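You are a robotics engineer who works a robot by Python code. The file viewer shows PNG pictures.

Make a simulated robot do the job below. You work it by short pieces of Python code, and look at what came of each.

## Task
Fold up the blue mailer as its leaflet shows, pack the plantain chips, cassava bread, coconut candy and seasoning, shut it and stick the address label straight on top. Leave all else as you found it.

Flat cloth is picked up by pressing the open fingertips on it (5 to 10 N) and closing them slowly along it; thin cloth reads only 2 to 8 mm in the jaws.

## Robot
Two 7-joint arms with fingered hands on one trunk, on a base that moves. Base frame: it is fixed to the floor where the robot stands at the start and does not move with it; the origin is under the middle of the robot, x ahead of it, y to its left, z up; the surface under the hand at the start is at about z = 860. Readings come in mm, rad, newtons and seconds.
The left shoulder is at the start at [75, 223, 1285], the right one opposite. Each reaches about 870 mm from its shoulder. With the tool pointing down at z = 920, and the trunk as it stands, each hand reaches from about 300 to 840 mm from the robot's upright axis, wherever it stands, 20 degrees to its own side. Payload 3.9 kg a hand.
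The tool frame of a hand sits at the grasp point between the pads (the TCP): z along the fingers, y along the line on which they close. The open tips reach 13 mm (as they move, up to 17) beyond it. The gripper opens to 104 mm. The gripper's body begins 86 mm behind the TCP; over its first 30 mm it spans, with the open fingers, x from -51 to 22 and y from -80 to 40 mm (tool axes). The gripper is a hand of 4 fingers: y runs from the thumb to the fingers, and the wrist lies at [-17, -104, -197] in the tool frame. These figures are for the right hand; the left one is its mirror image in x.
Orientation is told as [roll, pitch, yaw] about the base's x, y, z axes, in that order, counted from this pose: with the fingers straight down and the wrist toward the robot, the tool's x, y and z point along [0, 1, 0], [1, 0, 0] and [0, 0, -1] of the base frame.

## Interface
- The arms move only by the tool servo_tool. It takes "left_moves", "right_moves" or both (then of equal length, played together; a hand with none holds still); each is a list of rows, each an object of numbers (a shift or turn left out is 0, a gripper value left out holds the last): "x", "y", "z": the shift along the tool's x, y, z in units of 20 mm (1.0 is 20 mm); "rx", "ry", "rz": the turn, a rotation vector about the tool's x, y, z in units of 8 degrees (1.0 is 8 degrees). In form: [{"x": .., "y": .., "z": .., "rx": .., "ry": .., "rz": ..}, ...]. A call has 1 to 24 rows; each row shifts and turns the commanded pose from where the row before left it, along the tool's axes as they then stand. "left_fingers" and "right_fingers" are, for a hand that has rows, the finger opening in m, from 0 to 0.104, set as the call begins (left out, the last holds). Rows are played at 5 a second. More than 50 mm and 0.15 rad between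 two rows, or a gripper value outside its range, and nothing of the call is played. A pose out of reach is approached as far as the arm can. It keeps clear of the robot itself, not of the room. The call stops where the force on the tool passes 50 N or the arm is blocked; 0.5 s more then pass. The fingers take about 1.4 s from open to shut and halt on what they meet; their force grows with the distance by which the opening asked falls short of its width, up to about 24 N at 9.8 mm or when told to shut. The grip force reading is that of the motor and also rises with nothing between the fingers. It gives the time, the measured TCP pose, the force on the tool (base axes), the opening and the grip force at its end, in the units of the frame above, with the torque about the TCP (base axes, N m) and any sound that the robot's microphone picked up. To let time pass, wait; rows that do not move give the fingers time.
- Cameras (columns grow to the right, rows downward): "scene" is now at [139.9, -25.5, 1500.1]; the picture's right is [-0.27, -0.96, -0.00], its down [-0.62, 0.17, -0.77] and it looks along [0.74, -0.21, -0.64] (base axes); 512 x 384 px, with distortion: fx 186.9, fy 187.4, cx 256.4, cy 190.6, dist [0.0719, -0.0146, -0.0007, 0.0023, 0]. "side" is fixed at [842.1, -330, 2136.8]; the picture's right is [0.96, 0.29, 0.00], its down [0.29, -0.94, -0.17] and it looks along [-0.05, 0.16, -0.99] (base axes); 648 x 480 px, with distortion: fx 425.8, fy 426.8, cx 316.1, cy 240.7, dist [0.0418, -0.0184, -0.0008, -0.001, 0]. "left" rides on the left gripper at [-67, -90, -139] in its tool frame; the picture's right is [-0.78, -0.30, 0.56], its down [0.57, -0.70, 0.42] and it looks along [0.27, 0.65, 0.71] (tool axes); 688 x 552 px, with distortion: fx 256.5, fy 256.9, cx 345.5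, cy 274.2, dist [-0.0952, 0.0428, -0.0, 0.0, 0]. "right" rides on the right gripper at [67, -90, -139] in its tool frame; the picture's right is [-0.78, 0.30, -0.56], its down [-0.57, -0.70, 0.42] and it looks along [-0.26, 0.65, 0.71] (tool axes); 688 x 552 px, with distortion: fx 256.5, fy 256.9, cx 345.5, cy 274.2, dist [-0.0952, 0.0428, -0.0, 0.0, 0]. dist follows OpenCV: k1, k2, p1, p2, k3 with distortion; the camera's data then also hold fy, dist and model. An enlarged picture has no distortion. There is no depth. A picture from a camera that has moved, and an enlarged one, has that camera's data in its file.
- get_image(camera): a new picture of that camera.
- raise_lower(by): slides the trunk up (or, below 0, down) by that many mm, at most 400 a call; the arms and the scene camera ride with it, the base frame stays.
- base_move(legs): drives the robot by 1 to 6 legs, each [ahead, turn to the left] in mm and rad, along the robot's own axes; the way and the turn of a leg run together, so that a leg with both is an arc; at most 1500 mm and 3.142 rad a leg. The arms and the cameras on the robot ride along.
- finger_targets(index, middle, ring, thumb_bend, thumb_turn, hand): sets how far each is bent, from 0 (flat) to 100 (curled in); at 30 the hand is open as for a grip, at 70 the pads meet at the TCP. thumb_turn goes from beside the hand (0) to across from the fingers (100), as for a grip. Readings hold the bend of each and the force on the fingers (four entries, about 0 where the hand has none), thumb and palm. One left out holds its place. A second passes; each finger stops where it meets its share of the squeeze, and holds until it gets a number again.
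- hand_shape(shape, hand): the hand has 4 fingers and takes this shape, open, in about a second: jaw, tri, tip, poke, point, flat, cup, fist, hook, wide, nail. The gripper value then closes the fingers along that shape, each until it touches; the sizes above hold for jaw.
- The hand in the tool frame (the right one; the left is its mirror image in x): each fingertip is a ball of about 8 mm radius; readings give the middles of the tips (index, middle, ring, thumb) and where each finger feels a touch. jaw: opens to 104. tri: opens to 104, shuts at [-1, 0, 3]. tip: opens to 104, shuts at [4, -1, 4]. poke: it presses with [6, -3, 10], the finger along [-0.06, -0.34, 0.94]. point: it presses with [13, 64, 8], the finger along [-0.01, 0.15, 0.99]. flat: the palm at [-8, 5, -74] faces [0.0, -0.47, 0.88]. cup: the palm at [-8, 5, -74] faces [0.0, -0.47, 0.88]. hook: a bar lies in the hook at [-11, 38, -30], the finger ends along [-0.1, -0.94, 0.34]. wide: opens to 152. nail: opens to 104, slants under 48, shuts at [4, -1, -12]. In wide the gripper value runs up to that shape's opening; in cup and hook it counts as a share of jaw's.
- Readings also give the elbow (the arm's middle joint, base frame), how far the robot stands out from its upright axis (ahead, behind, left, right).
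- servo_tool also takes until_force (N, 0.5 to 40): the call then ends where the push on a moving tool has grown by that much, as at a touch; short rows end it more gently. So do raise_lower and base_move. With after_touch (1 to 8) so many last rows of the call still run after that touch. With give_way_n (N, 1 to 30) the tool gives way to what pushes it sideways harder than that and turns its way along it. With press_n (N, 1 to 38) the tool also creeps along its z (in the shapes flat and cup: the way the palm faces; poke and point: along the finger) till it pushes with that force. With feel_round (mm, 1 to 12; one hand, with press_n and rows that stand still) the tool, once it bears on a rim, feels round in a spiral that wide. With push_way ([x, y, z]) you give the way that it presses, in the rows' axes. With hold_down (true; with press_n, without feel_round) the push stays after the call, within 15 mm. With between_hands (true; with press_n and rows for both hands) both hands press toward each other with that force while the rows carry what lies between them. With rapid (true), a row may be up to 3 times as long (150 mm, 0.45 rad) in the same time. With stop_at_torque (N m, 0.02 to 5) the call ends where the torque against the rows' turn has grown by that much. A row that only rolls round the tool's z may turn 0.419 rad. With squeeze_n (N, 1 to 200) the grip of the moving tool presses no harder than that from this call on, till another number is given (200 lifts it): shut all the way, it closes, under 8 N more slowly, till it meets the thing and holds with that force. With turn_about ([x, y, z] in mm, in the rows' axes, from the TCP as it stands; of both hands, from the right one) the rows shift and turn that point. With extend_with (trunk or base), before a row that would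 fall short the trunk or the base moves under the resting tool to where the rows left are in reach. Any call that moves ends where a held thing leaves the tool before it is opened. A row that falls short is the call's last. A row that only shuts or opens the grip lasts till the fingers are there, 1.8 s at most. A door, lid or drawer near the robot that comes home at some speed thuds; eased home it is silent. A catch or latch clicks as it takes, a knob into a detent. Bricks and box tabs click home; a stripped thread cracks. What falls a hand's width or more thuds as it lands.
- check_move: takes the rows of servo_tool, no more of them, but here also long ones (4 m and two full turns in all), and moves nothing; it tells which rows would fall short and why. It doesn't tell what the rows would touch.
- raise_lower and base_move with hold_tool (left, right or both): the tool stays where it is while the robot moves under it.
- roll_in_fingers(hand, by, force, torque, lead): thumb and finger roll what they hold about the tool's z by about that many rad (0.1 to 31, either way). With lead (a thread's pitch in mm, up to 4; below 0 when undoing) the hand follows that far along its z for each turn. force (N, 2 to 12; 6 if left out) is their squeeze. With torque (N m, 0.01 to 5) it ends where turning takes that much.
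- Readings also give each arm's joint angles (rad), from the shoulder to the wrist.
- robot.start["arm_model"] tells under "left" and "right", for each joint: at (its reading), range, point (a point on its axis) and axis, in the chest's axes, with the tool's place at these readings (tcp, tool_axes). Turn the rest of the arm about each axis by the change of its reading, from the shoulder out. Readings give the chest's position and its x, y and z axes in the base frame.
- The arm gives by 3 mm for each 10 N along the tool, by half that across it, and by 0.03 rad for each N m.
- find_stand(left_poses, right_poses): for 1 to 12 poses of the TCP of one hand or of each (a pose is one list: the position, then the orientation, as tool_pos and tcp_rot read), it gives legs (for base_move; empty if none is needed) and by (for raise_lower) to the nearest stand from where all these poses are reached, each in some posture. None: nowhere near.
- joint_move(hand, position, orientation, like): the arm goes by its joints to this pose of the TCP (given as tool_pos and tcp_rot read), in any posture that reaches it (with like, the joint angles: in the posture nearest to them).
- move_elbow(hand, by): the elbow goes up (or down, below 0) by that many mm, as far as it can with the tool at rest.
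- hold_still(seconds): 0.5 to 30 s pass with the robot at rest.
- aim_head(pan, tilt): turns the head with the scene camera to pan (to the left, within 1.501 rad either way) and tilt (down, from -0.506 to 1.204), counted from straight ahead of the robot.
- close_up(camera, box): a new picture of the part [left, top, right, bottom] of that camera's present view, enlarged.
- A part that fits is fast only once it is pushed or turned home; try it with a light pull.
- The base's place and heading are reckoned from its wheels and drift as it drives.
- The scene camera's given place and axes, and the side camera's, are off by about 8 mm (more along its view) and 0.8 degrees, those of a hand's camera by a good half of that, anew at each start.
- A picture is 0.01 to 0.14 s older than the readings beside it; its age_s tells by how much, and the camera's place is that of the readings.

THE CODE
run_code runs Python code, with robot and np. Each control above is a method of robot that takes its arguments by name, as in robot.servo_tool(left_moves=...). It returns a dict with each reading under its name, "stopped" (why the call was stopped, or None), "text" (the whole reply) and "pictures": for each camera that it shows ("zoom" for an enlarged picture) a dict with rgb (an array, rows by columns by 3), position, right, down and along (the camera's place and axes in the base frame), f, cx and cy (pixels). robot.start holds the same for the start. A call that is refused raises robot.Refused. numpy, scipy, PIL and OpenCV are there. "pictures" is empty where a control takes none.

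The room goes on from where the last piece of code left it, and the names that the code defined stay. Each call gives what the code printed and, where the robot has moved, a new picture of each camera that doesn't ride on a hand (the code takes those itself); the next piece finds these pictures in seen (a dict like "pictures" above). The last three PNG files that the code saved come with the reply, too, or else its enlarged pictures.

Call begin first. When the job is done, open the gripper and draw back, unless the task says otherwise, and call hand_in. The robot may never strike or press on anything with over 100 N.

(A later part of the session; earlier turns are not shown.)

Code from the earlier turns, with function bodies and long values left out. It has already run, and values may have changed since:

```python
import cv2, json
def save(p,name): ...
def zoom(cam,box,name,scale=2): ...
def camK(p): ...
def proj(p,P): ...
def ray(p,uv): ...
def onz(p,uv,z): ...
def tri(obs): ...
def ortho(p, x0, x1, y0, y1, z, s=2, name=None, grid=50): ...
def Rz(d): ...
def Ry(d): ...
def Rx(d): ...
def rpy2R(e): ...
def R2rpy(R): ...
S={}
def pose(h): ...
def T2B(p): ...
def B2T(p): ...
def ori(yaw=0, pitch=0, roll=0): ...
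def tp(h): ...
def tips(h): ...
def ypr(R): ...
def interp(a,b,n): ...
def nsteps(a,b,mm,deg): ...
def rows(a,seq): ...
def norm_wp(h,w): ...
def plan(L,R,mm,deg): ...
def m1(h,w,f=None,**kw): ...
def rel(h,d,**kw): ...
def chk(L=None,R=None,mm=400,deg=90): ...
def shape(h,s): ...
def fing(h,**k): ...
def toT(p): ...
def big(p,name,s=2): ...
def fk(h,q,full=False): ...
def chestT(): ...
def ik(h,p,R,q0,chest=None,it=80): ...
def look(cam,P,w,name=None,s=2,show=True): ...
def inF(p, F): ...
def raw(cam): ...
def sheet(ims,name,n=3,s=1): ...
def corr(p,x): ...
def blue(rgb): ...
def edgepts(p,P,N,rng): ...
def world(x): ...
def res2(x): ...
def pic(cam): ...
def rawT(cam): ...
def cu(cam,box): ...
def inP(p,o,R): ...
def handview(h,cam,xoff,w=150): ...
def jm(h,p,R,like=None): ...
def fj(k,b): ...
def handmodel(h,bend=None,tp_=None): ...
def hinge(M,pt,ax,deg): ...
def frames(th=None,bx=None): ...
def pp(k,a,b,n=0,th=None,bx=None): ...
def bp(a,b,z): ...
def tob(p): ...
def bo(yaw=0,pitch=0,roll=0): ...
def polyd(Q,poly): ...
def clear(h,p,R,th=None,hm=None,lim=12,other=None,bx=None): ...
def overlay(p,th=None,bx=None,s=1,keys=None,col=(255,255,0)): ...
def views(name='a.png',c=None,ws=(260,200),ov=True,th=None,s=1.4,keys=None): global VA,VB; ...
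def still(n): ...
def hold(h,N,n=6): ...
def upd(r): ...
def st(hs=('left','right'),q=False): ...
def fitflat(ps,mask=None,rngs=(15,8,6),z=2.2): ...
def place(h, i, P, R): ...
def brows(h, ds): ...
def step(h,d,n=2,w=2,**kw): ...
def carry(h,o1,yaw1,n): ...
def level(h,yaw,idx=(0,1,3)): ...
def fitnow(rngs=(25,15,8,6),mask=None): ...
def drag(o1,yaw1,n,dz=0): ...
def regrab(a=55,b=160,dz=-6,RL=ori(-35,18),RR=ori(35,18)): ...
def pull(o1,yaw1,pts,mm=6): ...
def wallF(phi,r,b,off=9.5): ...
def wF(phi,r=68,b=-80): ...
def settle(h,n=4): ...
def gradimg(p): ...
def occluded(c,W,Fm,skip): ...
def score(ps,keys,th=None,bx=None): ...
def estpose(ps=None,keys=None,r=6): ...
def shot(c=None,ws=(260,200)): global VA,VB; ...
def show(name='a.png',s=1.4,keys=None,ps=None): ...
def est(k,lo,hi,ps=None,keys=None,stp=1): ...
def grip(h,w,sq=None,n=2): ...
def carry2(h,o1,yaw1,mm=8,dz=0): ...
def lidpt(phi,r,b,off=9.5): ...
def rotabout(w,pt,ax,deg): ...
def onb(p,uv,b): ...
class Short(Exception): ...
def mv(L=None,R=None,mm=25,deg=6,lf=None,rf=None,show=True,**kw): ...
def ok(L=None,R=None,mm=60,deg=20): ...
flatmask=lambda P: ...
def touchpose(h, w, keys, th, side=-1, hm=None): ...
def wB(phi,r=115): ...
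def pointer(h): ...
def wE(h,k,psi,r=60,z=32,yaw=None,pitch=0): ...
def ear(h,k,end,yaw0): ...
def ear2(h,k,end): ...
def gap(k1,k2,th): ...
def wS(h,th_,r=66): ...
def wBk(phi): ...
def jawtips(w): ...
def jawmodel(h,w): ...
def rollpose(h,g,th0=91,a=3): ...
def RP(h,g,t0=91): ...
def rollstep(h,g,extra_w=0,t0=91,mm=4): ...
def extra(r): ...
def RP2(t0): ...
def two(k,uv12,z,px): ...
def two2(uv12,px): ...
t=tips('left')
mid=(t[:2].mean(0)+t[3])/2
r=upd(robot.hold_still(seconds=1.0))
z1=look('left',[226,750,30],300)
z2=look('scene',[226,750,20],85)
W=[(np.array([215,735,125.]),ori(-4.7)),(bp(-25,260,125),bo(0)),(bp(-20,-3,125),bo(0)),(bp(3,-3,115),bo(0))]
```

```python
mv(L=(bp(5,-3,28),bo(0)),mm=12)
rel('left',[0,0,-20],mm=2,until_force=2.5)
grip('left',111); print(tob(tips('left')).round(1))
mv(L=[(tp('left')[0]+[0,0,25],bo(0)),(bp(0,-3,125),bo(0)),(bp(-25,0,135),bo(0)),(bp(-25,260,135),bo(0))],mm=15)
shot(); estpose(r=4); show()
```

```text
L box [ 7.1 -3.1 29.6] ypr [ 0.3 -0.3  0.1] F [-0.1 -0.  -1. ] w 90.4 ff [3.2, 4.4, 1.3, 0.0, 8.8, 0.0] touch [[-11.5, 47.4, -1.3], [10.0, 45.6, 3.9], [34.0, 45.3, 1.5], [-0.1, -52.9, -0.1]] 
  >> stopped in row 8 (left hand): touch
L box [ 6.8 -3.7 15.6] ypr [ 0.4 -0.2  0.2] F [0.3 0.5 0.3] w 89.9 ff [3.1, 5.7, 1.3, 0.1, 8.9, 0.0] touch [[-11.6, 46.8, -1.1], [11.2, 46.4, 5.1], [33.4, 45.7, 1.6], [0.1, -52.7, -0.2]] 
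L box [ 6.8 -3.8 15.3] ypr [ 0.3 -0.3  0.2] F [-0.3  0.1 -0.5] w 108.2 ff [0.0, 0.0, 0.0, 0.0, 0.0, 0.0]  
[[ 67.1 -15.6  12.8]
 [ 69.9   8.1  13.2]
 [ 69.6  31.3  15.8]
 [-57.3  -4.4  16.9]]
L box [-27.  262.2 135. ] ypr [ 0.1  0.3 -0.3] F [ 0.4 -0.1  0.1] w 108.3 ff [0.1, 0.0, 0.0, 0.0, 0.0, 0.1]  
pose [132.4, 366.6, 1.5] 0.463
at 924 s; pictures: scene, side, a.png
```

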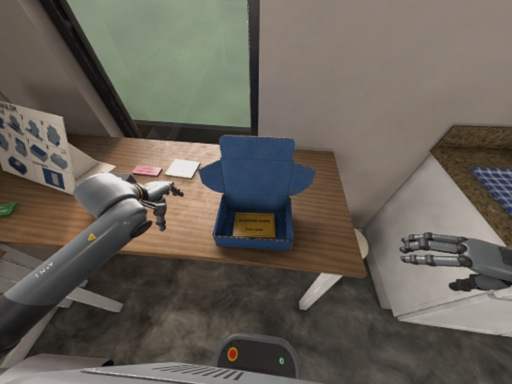

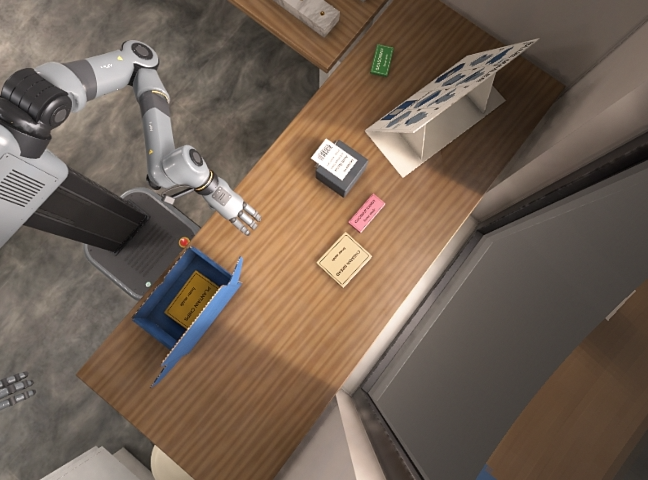

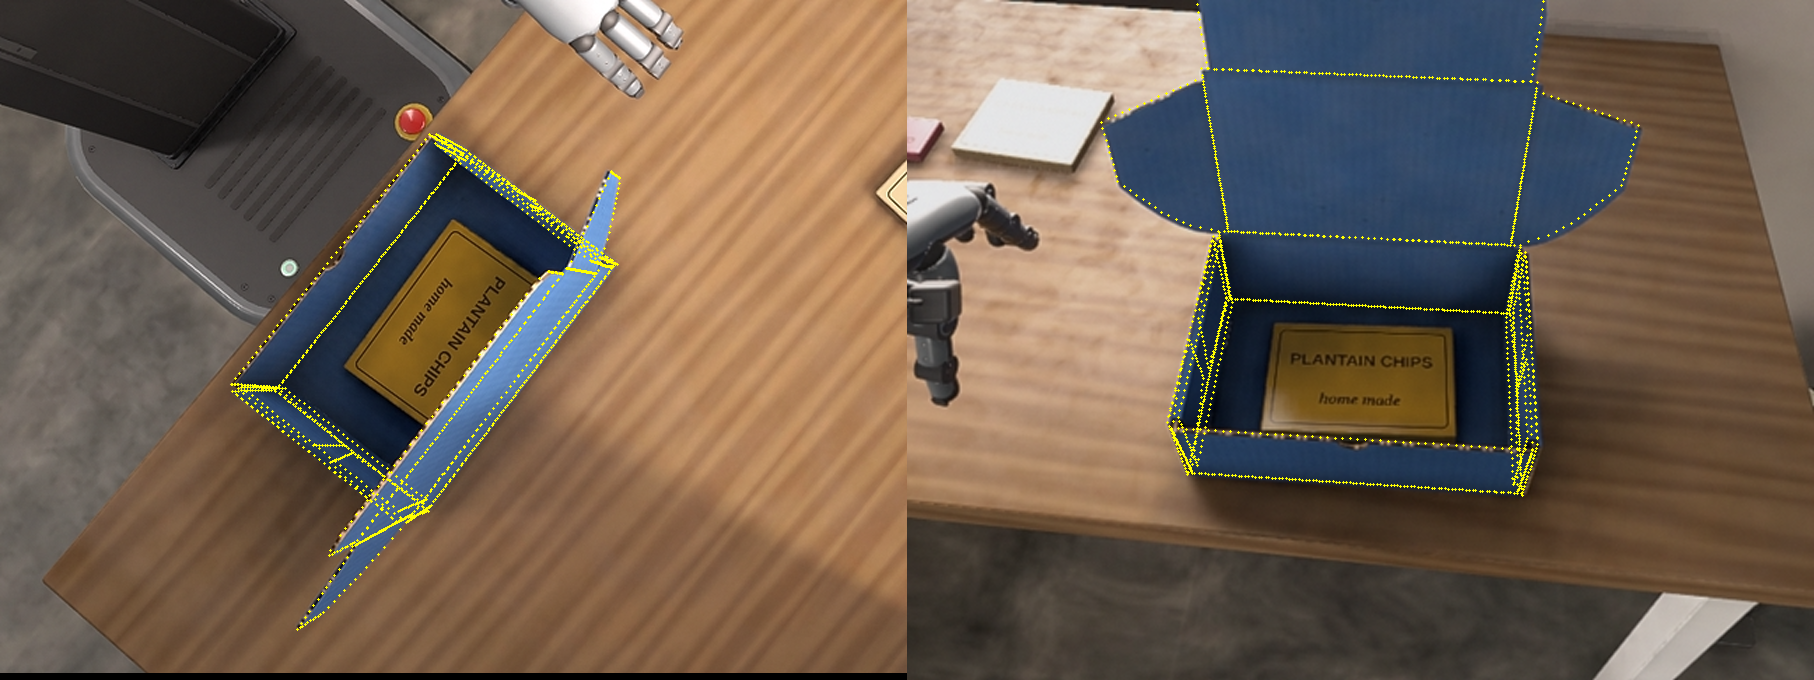

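```python
ok(L=[(np.array([409,731,80.]),ori(-5.4)),(np.array([409,731,6.]),ori(-5.4))])
ok(L=[(np.array([377,888,130.]),ori(-2.7)),(np.array([377,888,12.]),ori(-2.7))])
c,C=chestT(); print(c)
for d in (0,50,100):
    for dz in (0,-80):
        print(d,dz,[ (np.round(ik('left',p,R,S['left_joint angles'],chest=(c+[d,0,dz],C))[0],2).tolist(),round(ik('left',p,R,S['left_joint angles'],chest=(c+[d,0,dz],C))[1],1)) for p,R in [([409,731,6],ori(-5.4)),([377,888,12],ori(-2.7))]])
```

```text
CHK left hand would fall short: row 7, 8 (row 7: the arm is stretched; short by 11.0 mm and 0.0 rad; the last pose is in reach with the trunk moved by -50.0 mm; with extend_with the robot looks for a place from which the rows are in reach) | left fingertips at the last pose, as now bent (base frame): [[931.0, -197.0, 863.0], [944.0, -178.0, 863.0], [954.0, -156.0, 866.0], [824.0, -131.0, 867.0]]
CHK left hand would fall short: row 7, 8, 9 (row 7: the arm is stretched; short by 19.0 mm and 0.0 rad; no clear posture reaches the last pose from here; it does with the base 100.0 mm ahead and 0.0 to the left and the trunk moved by -150.0; with extend_with the robot looks for a place from which the rows are in reach) | left fingertips at the last pose, as now bent (base frame): [[959.0, -36.0, 870.0],
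[-361.4  330.8  424.4]
0 0 [([1.01, 0.69, -1.18, 0.57, 1.56, -0.56, -0.11], np.float64(23.0)), ([0.84, 0.86, -0.84, 0.61, 1.56, -0.67, -0.39], np.float64(63.8))]
0 -80 [([0.95, 0.66, -0.53, 0.66, 1.0, -0.87, -0.12], np.float64(0.0)), ([0.97, 0.94, -0.87, 0.61, 1.57, -0.79, -0.36], np.float64(33.0))]
50 0 [([0.68, 0.69, -0.51, 0.91, 0.91, -0.78, -0.01], np.float64(0.0)), ([0.83, 0.88, -0.77, 0.56, 1.58, -0.7, -0.48], np.float64(15.3))]
50 -80 [([0.67, 0.81, -0.47, 1.14, 0.91, -0.94, 0.09], np.float64(0.0)), ([0.76, 0.89, -0.31, 0.74, 1.15, -0.95, -0.37], np.float64(0.0))]
100 0 [([0.46, 0.8, -0.45, 1.25, 0.83, -0.82, 0.14], np.float64(0.0)), ([0.5, 0.89, -0.27, 0.92, 1.16, -0.83, -0.34], np.float64(0.0))]
100 -80 [([0.47, 0.92, -0.4, 1.43, 0.88, -0.97, 0.21], np.float64(0.0)), ([0.46, 1.01, -0.22, 1.14, 1.15, -0.96, -0.2], np.float64(0.0))]
at 924 s; pictures: scene, side
```

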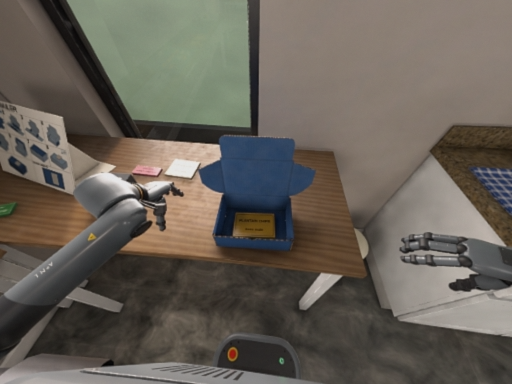

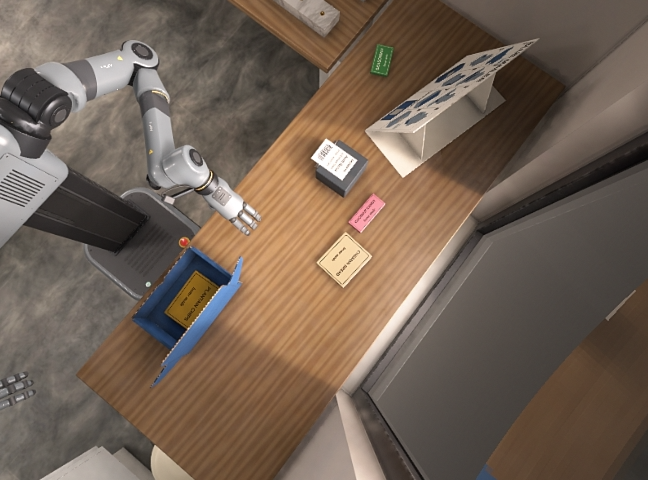

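```python
rel('left',[0,40,0])
r=upd(robot.base_move(legs=[[100,0]])); extra(r)
r=upd(robot.raise_lower(by=-40,hold_tool='both')); extra(r); print(chestT()[0],S['robot x, y, heading'])
mv(L=(np.array([409,731,70.]),ori(-5.4)),lf=123); settle('left'); print(S['left_fingertips'],S['left_bend'],S['left_gripper_width'])
z1=look('left',[409,735,10],380)
sheet([z1['rgb'],ortho(z1,300,520,625,845,12,s=2.5)],'a.png',2,1.2)
```

```text
L box [-27.5 300.5 135. ] ypr [ 0.   0.3 -0.3] F [-0.  -0.5  0.2] w 108.2 ff [0.1, 0.0, 0.1, 0.1, 0.0, 0.0]  
[-265.8  328.4  385.6] [105.8, -291.0, -0.369]
L box [286.3 355.6  69.3] ypr [-6.7 -0.2  0. ] F [-1.3  0.3  0.3] w 123.2 ff [0.0, 0.0, 0.0, 0.0, 0.0, 0.1]  
[[-12.4, 68.0, -2.4], [11.3, 70.1, -1.7], [35.7, 68.7, -4.3], [0.0, -68.6, -4.3]] [26.0, 25.0, 24.0, 0.0, 97.0] 123.2
at 930 s; pictures: scene, side, a.png
```

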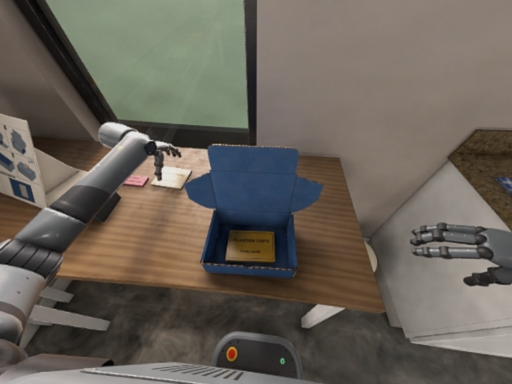

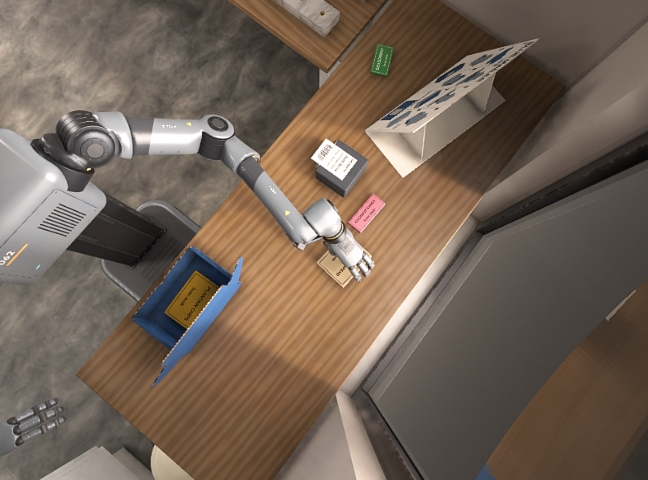

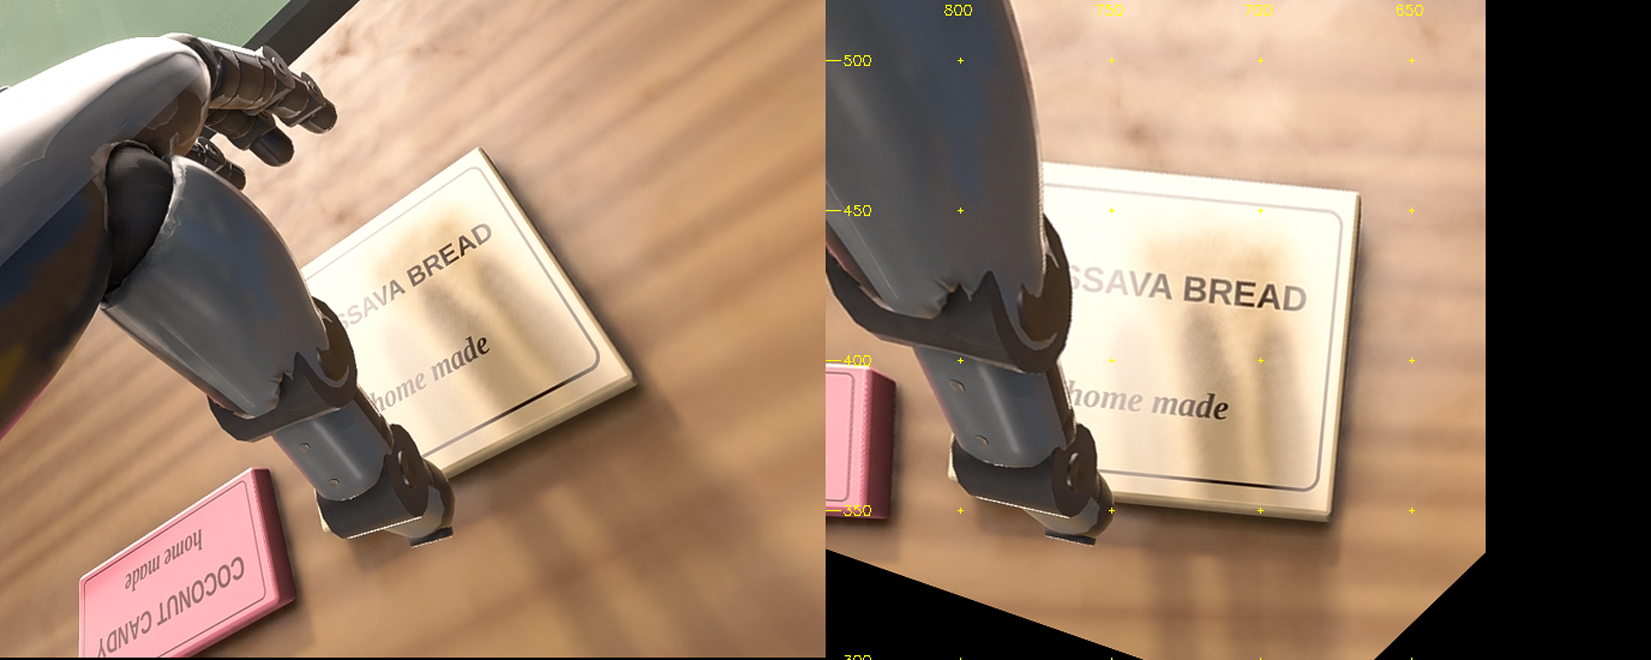

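```python
def pick(c,yaw,pitch=1.0,sq=12,close=60,zs=24,h='left'):
    R=ori(yaw,pitch); t=np.array(S[h+'_fingertips']); mid=(t[:2].mean(0)+t[3])/2
    p=np.r_[c,zs]-R@[(-3 if h=='right' else 3),mid[1],0]*[1,1,0]
    m1(h,(p+[0,0,15],R),mm=12,show=False); m1(h,(p,R),mm=5,show=False)
    rel(h,[0,0,-24],mm=2,until_force=3); print(tips(h).round(1).tolist())
    r=upd(robot.servo_tool(**{h+'_moves':still(8),h+'_fingers':close/1000},squeeze_n=sq,press_n=3)); extra(r); settle(h); st([h]); print(tips(h).round(1).tolist())
    rel(h,[0,0,25],mm=4)
    r=upd(robot.hold_still(seconds=1.0)); print(S[h+'_mean force']); st([h])
    P=tp(h)[0]; z1=look(h,P,330); z2=look('scene',P,85)
    sheet([z1['rgb'],cv2.resize(z2['rgb'],None,fx=1.43,fy=1.43)],'a.png',2,1.3)
pick((408.3,736),-5.4)
```

```text
>> stopped in row 12 (left hand): touch
L box [283.6 358.7   5.5] ypr [-7.3  1.  -0.1] F [ 0.2 -0.5  1.8] w 123.2 ff [0.0, 0.4, 0.0, 0.0, 0.4, 0.1] touch [None, [14.3, 73.4, 7.4], None, [-0.6, -69.9, 4.4]] 
[[472.9, 713.4, 9.1], [476.8, 736.0, 8.0], [478.4, 761.2, 10.9], [338.2, 739.5, 8.6]]
L box [283.9 357.4  10.3] ypr [-6.9  1.5 -0.2] F [0.7 0.  2.2] w 104.3 ff [6.1, 7.1, 3.1, 0.0, 12.9, 0.0] touch [[-11.9, 53.5, -1.6], [11.7, 56.9, 6.8], [35.3, 53.4, -1.0], [-1.1, -55.0, -3.6]] 
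[[465.6, 713.3, 10.2], [467.1, 736.5, 7.8], [469.0, 760.7, 11.9], [343.7, 737.0, 9.4]]
L box [282.9 359.5  31.2] ypr [-6.8  1.2 -0.3] F [ 0.7 -0.2 -0.2] w 104.9 ff [6.0, 5.6, 2.8, 0.0, 13.3, 0.0] touch [[-12.1, 53.0, -2.5], [11.1, 52.7, 4.0], [35.2, 53.0, -2.0], [-0.8, -56.5, -4.2]] 
[-0.24, -0.1, -1.02]
L box [283.3 359.2  33.5] ypr [-6.8  1.2 -0.2] F [ 1.4  0.1 -1.3] w 105.6 ff [5.8, 5.5, 2.4, 0.0, 12.9, 0.0] touch [[-12.5, 53.6, -2.2], [11.0, 52.7, 4.3], [34.2, 53.0, -1.1], [-1.2, -55.2, -3.4]]
at 940 s; pictures: scene, side, a.png
```

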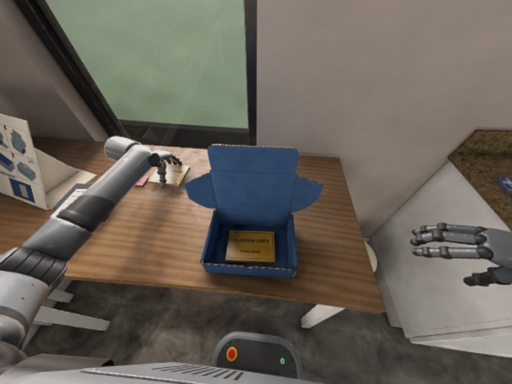

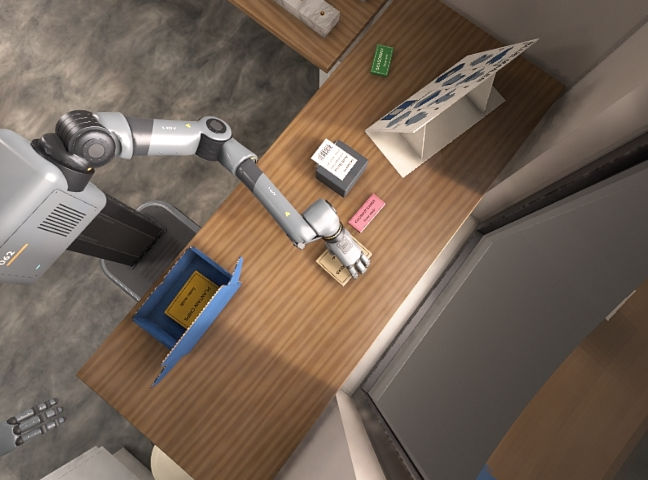

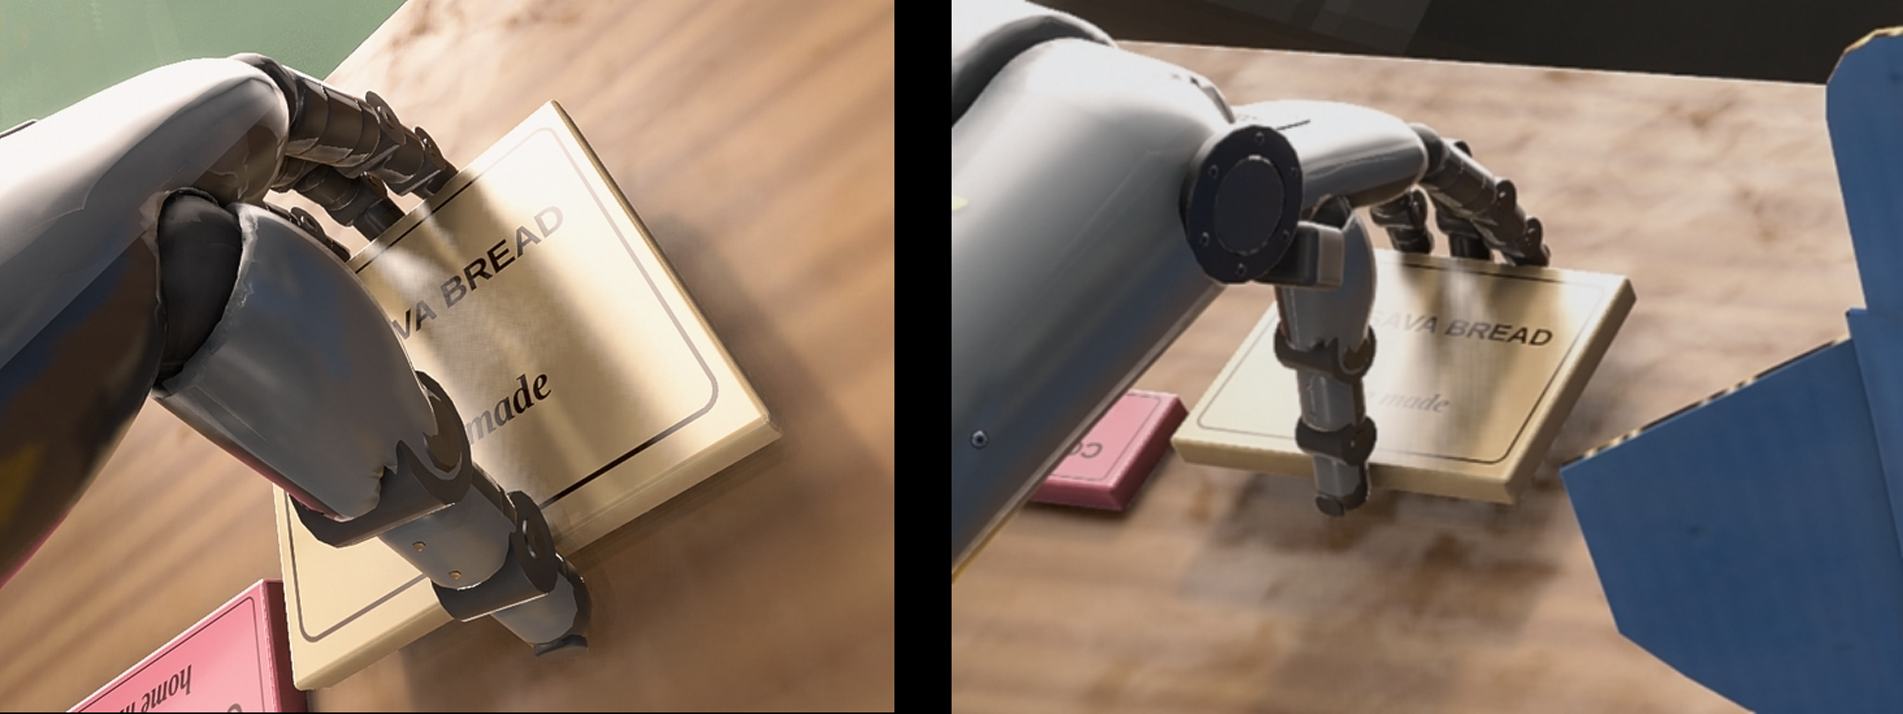

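```python
W=[(np.array([380,725,70.]),ori(-5.4,1.2)),(np.array([200,700,115.]),ori(-2,1.2)),(bp(-22,280,115),bo(0,1.2)),(bp(-22,-3,115),bo(0,1.2)),(bp(-1,-3,108),bo(0,1.2))]
ok(L=W+[(bp(0,-3,25),bo(0,1.2))])
for w in [(bp(-22,b,115),bo(0,1.2)) for b in (220,180,140,100)]+[(bp(-1,-3,z),bo(0,1.2)) for z in (108,80,50,25)]: print(tob(w[0]).round(),clear('left',*w,lim=20))
```

```text
CHK left hand would fall short: row 8, 9, 10, 11, 12, 13, 14, 15 (row 8: joint 2, 4 at its end (1 is at the shoulder); short by 54.0 mm and 0.0 rad; another posture of the arm reaches the last pose; with extend_with the robot looks for a place from which the rows are in reach) | left fingertips at the last pose, as now bent (base frame): [[545.0, -432.0, 885.0], [551.0, -410.0, 882.0], [559.0, -388.0, 8
[-22. 220. 115.] 
[-22. 180. 115.] 
[-22. 140. 115.] 
[-22. 100. 115.] F:th3 20
[ -1.  -3. 108.] lid:mid2 19
[-1. -3. 80.] F:th3 13, B:mid3 19, lid:mid2 17
[-1. -3. 50.] F:th3 11, B:mid2 15, lid:mid2 18
[-1. -3. 25.] floor:mid3 12, F:th3 10, B:mid2 12, table:mid3 14
at 940 s; pictures: scene, side
```

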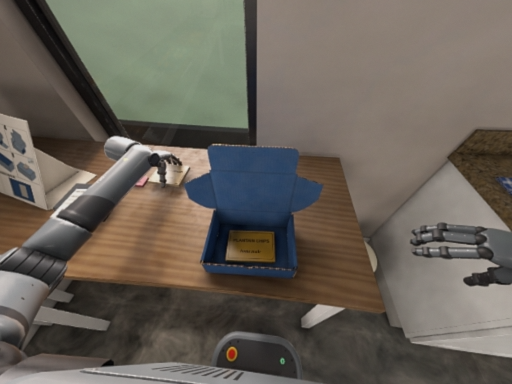

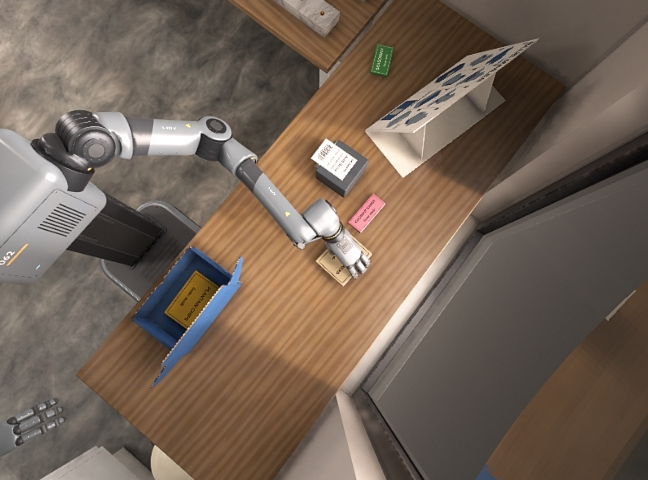

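```python
mv(L=[(np.array([380,725,70.]),ori(-5.4,1.2)),(np.array([290,700,75.]),ori(-2,1.2))],mm=15)
r=upd(robot.raise_lower(by=40)); extra(r)
r=upd(robot.base_move(legs=[[-100,0]])); extra(r); print(chestT()[0],S['robot x, y, heading']); st(['left'])
shot(); estpose(r=4)
W=[(bp(-22,290,115),bo(0,1.2)),(bp(-22,-3,115),bo(0,1.2)),(bp(-1,-3,108),bo(0,1.2))]
ok(L=W+[(bp(0,-3,25),bo(0,1.2))])
mv(L=W,mm=15)
views('a.png',ov=True)
```

```text
L box [166.7 328.8  76.5] ypr [-3.7  1.3 -0.2] F [-0.1 -1.1 -1.3] w 104.6 ff [4.5, 4.9, 2.8, 0.0, 11.6, 0.0] touch [[-12.0, 52.9, -2.0], [10.8, 53.2, 4.4], [34.8, 52.0, 0.2], [-0.8, -55.9, -4.1]] 
[-363.9  329.4  423. ] [14.2, -256.7, -0.367]
L box [ 67.  332.5 114.6] ypr [-3.8  1.1 -0.2] F [-0.4 -0.4  0. ] w 103.9 ff [4.2, 5.3, 2.8, 0.1, 11.2, 0.0] touch [[-12.2, 53.7, -1.5], [11.1, 53.2, 4.9], [34.8, 52.9, -1.0], [-1.0, -55.7, -3.1]] 
pose [131.9, 367.1, 1.2] 0.461
CHK every row is in reach | left fingertips at the last pose, as now bent (base frame): [[544.0, -432.0, 885.0], [550.0, -410.0, 883.0], [558.0, -387.0, 886.0], [432.0, -379.0, 884.0]]
L box [ -1.4  -2.5 109. ] ypr [-0.1  1.5 -0.1] F [-0.   0.1 -0.7] w 104.2 ff [4.0, 5.5, 2.7, 0.0, 11.3, 0.1] touch [[-11.5, 54.4, 0.7], [10.9, 52.8, 4.0], [35.0, 53.3, -0.9], [-2.0, -55.6, -2.9]]
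at 953 s; pictures: scene, side, a.png
```

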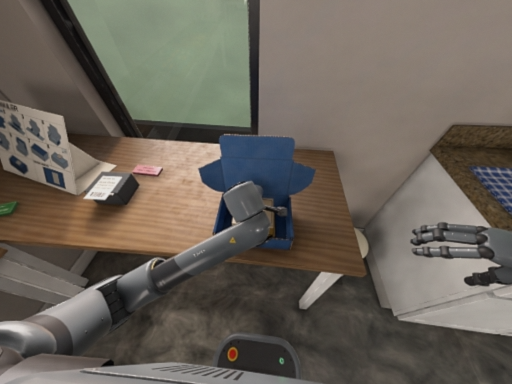

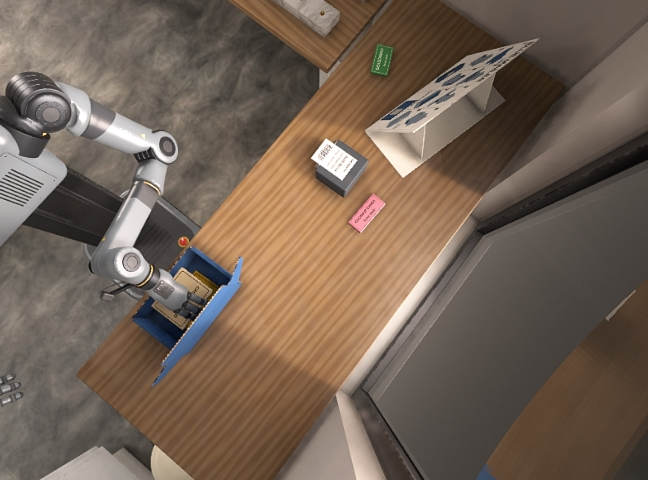

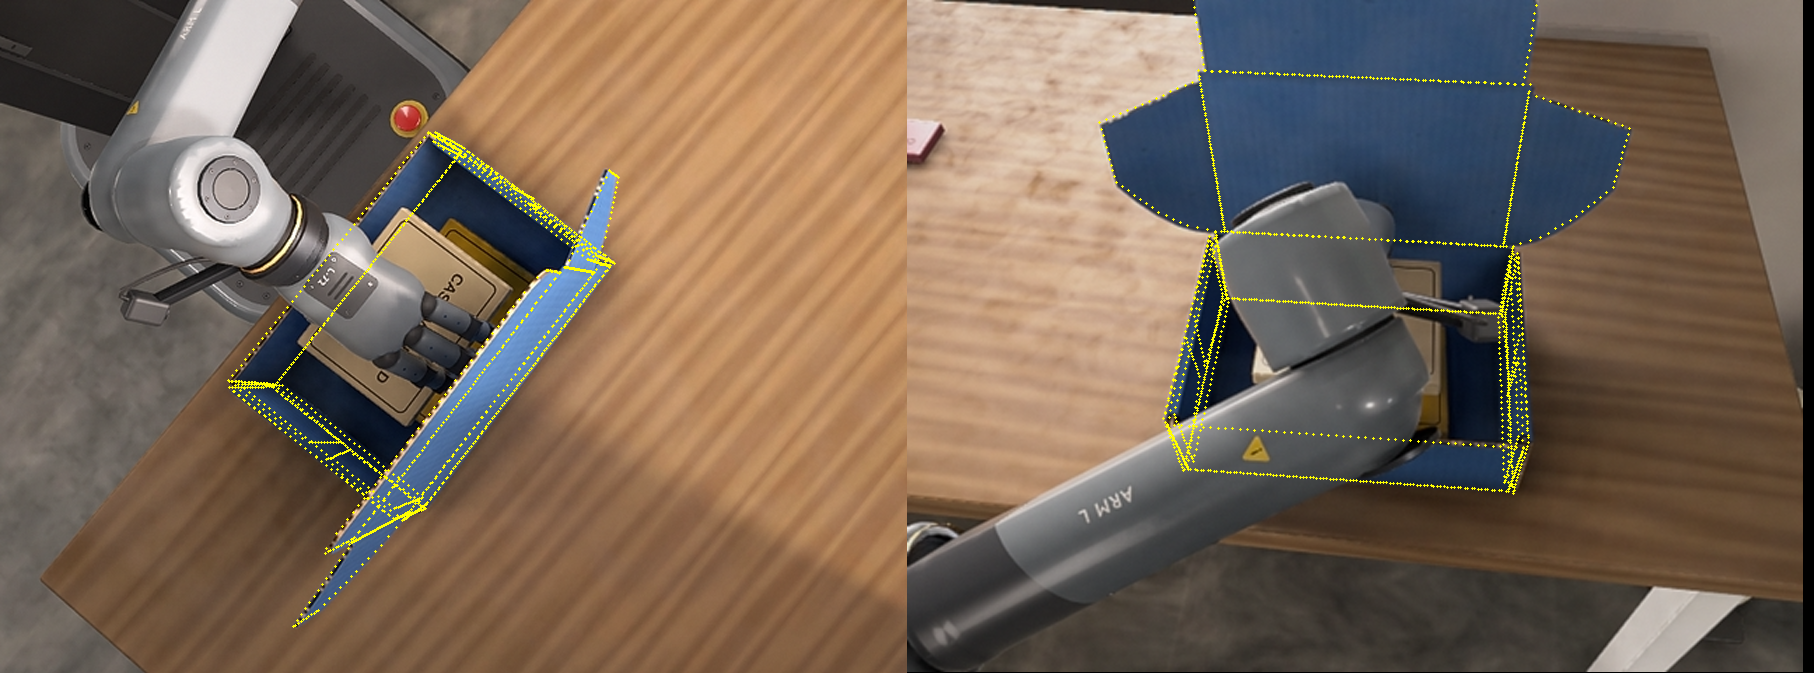

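```python
mv(L=(bp(0,-3,38),bo(0,1.2)),mm=10)
rel('left',[0,0,-20],mm=2,until_force=2.5)
grip('left',116); print(tob(tips('left')).round(1))
mv(L=[(tp('left')[0]+[0,0,25],bo(0)),(bp(0,-3,125),bo(0)),(bp(-25,0,135),bo(0)),(bp(-25,300,135),bo(0))],mm=15)
shot(); estpose(r=4); show()
```

```text
L box [-0.5 -3.3 36.8] ypr [ 0.   1.  -0.1] F [ 0.1  0.  -1. ] w 104.2 ff [3.8, 5.5, 2.6, 0.1, 11.2, 0.0] touch [[-12.9, 53.0, 0.1], [11.1, 52.7, 3.7], [34.9, 53.2, -0.9], [-0.8, -55.7, -2.5]] 
  >> stopped in row 7 (left hand): touch
L box [-0.7 -3.8 28.4] ypr [ 0.   0.9 -0.2] F [ 0.2 -0.5  0.7] w 103.9 ff [4.0, 5.5, 2.7, 0.0, 11.2, 0.1] touch [[-12.4, 52.3, -0.4], [10.7, 53.4, 4.1], [35.3, 52.9, -0.9], [-0.7, -56.1, -3.6]] 
L box [-0.6 -3.9 28.1] ypr [ 0.   0.9 -0.1] F [ 0.2 -0.   0.1] w 114.0 ff [0.2, 0.1, 0.0, 0.0, 0.2, 0.1]  
[[ 62.7 -16.9  27.6]
 [ 65.    7.7  28.6]
 [ 63.5  31.3  31.7]
 [-67.4  -3.   29.6]]
L box [-24.  301.4 135.1] ypr [0.  0.1 0. ] F [0.2 0.4 0.5] w 110.7 ff [0.0, 0.0, 0.0, 0.0, 0.1, 0.0]  
pose [132.8, 367.1, 1.32] 0.475
at 966 s; pictures: scene, side, a.png
```

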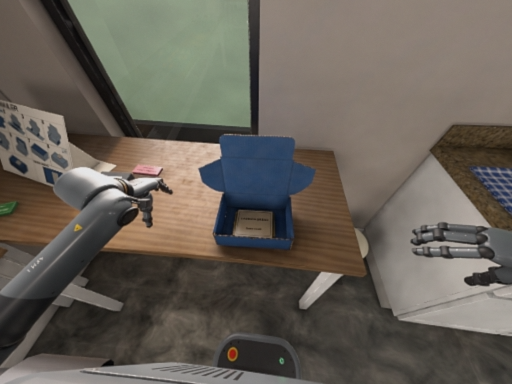

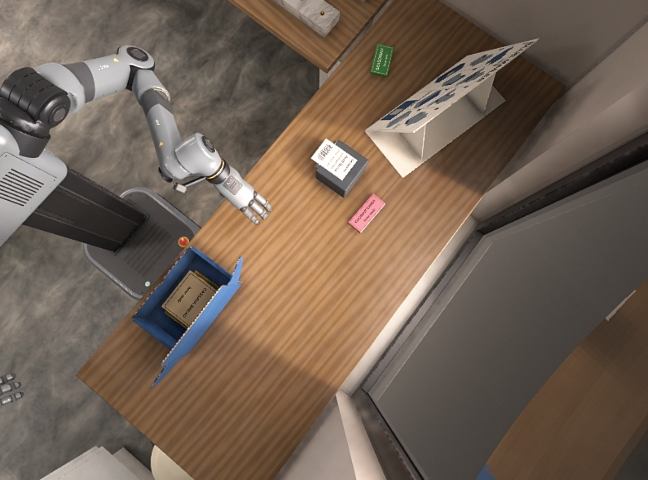

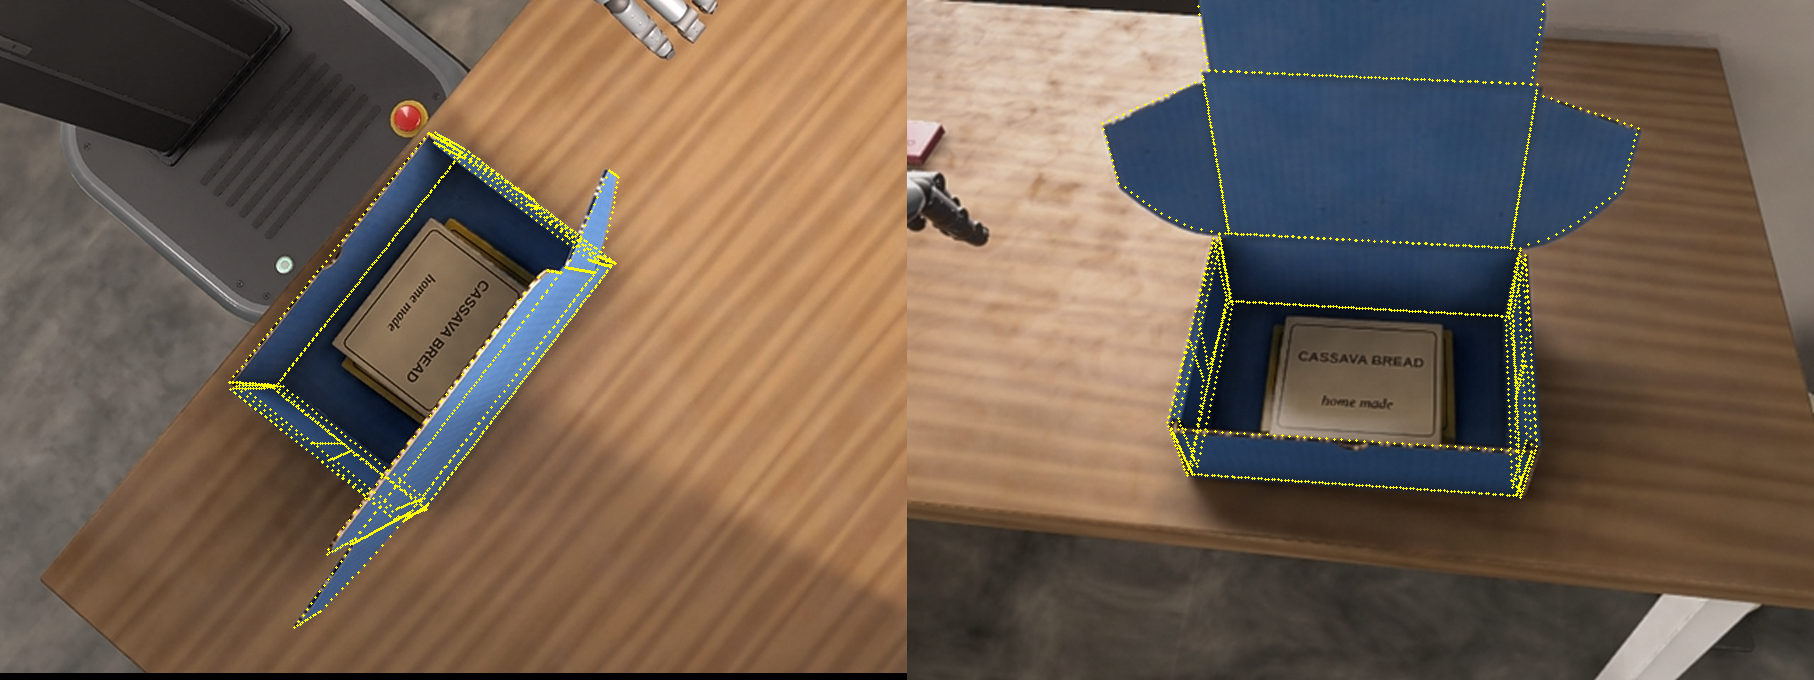

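```python
shape('left','jaw')
r=upd(robot.base_move(legs=[[120,0]])); extra(r)
r=upd(robot.raise_lower(by=-50,hold_tool='both')); extra(r); print(chestT()[0],S['robot x, y, heading'])
W=[(np.array([370,800,110.]),ori(-2.7)),(np.array([378,887,70.]),ori(-2.7))]
ok(L=W+[(np.array([378,887,11.]),ori(-2.7))])
mv(L=W,lf=64); settle('left'); print(S['left_fingertips'],S['left_bend'],S['left_gripper_width']); st(['left'],True)
z1=look('left',[378,890,10],380)
sheet([z1['rgb'],ortho(z1,270,490,780,1000,10,s=2.5)],'a.png',2,1.2)
```

```text
[-247.8  329.8  375.3] [124.9, -300.1, -0.363]
CHK every row is in reach | left fingertips at the last pose, as now bent (base frame): [[957.0, -32.0, 868.0], [967.0, -12.0, 866.0], [977.0, 10.0, 870.0], [853.0, 26.0, 869.0]]
L box [256.8 518.   67.2] ypr [-3.8 -0.1 -0.1] F [-0.6 -0.   0.4] w 63.3 ff [0.1, 0.0, 0.0, 0.0, 0.0, 0.1]  
[[-10.4, 39.6, 4.1], [11.1, 39.8, 4.3], [33.3, 40.6, 0.6], [0.2, -40.9, 2.5]] [45.0, 45.0, 45.0, 46.0, 99.0] 63.3
L box [256.2 516.8  68. ] ypr [-3.8 -0.2  0.1] F [-0.2  0.  -0.4] w 63.3 ff [0.1, 0.0, 0.1, 0.1, 0.0, 0.1]  q [0.41, 0.95, -0.04, 1.21, 1.04, -1.09, -0.21] elb [-52. 777. 241.]
at 974 s; pictures: scene, side, a.png
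```

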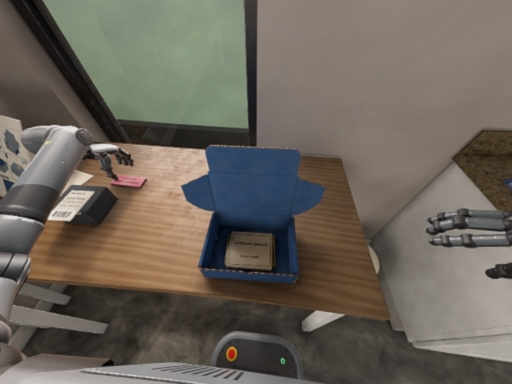

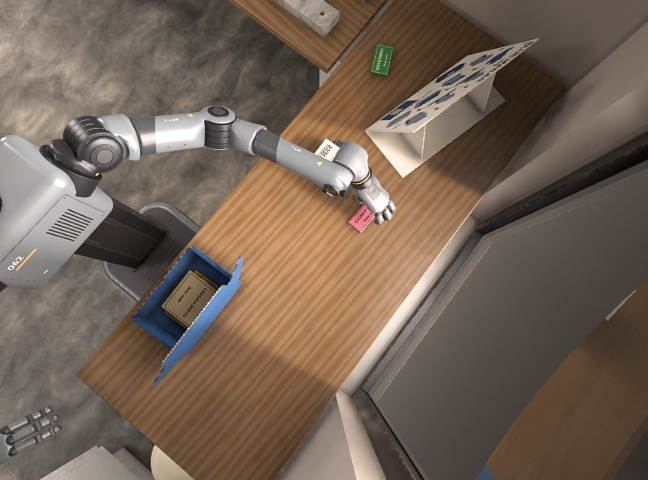

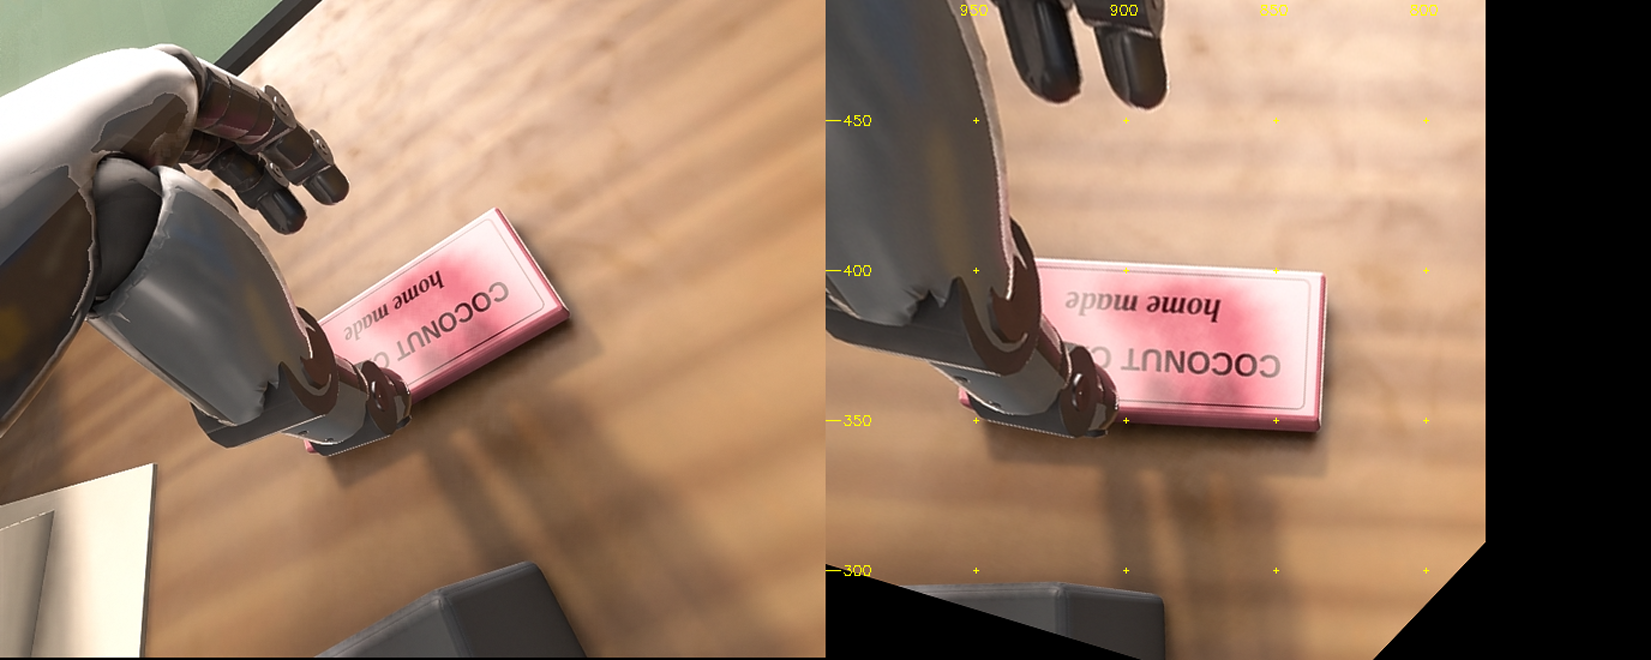

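```python
pick((377,894),-2.4,pitch=1.2,sq=10,close=20,zs=27)
```

```text
>> stopped in row 10 (left hand): touch
L box [255.9 517.9  13. ] ypr [-3.6  0.9 -0.2] F [ 0.7 -0.6  0.4] w 63.1 ff [0.1, 0.0, 0.1, 0.0, 0.1, 0.0]  
[[416.0, 878.8, 9.5], [417.0, 900.2, 9.3], [418.7, 922.4, 12.9], [335.9, 892.6, 9.9]]
L box [255.2 516.8  12.9] ypr [-3.5  0.8 -0.2] F [-1.1  0.4  2.9] w 44.6 ff [5.2, 2.8, 1.0, 0.1, 11.5, 0.0] touch [[-8.6, 22.3, 4.2], [11.3, 23.0, 4.3], [31.9, 23.1, 1.5], [0.0, -28.1, 4.2]] 
[[404.3, 879.9, 9.5], [404.5, 899.0, 8.5], [406.2, 920.9, 11.8], [343.2, 891.1, 10.3]]
L box [255.4 517.4  35.6] ypr [-3.5  1.  -0.2] F [-0.3 -1.3 -0.9] w 44.5 ff [5.2, 2.8, 1.3, 0.0, 9.6, 0.0] touch [[-9.0, 23.7, 3.3], [10.7, 24.0, 4.2], [31.8, 22.8, 1.8], [1.0, -27.4, 3.0]] 
[0.04, 0.25, -0.67]
L box [255.4 517.3  35.3] ypr [-3.6  0.9 -0.2] F [-0.   0.1 -1. ] w 44.5 ff [5.2, 3.0, 1.4, 0.0, 9.6, 0.0] touch [[-10.1, 23.1, 3.9], [11.1, 22.7, 4.9], [31.7, 22.8, 0.4], [1.8, -27.8, 2.1]]
at 985 s; pictures: scene, side, a.png
```

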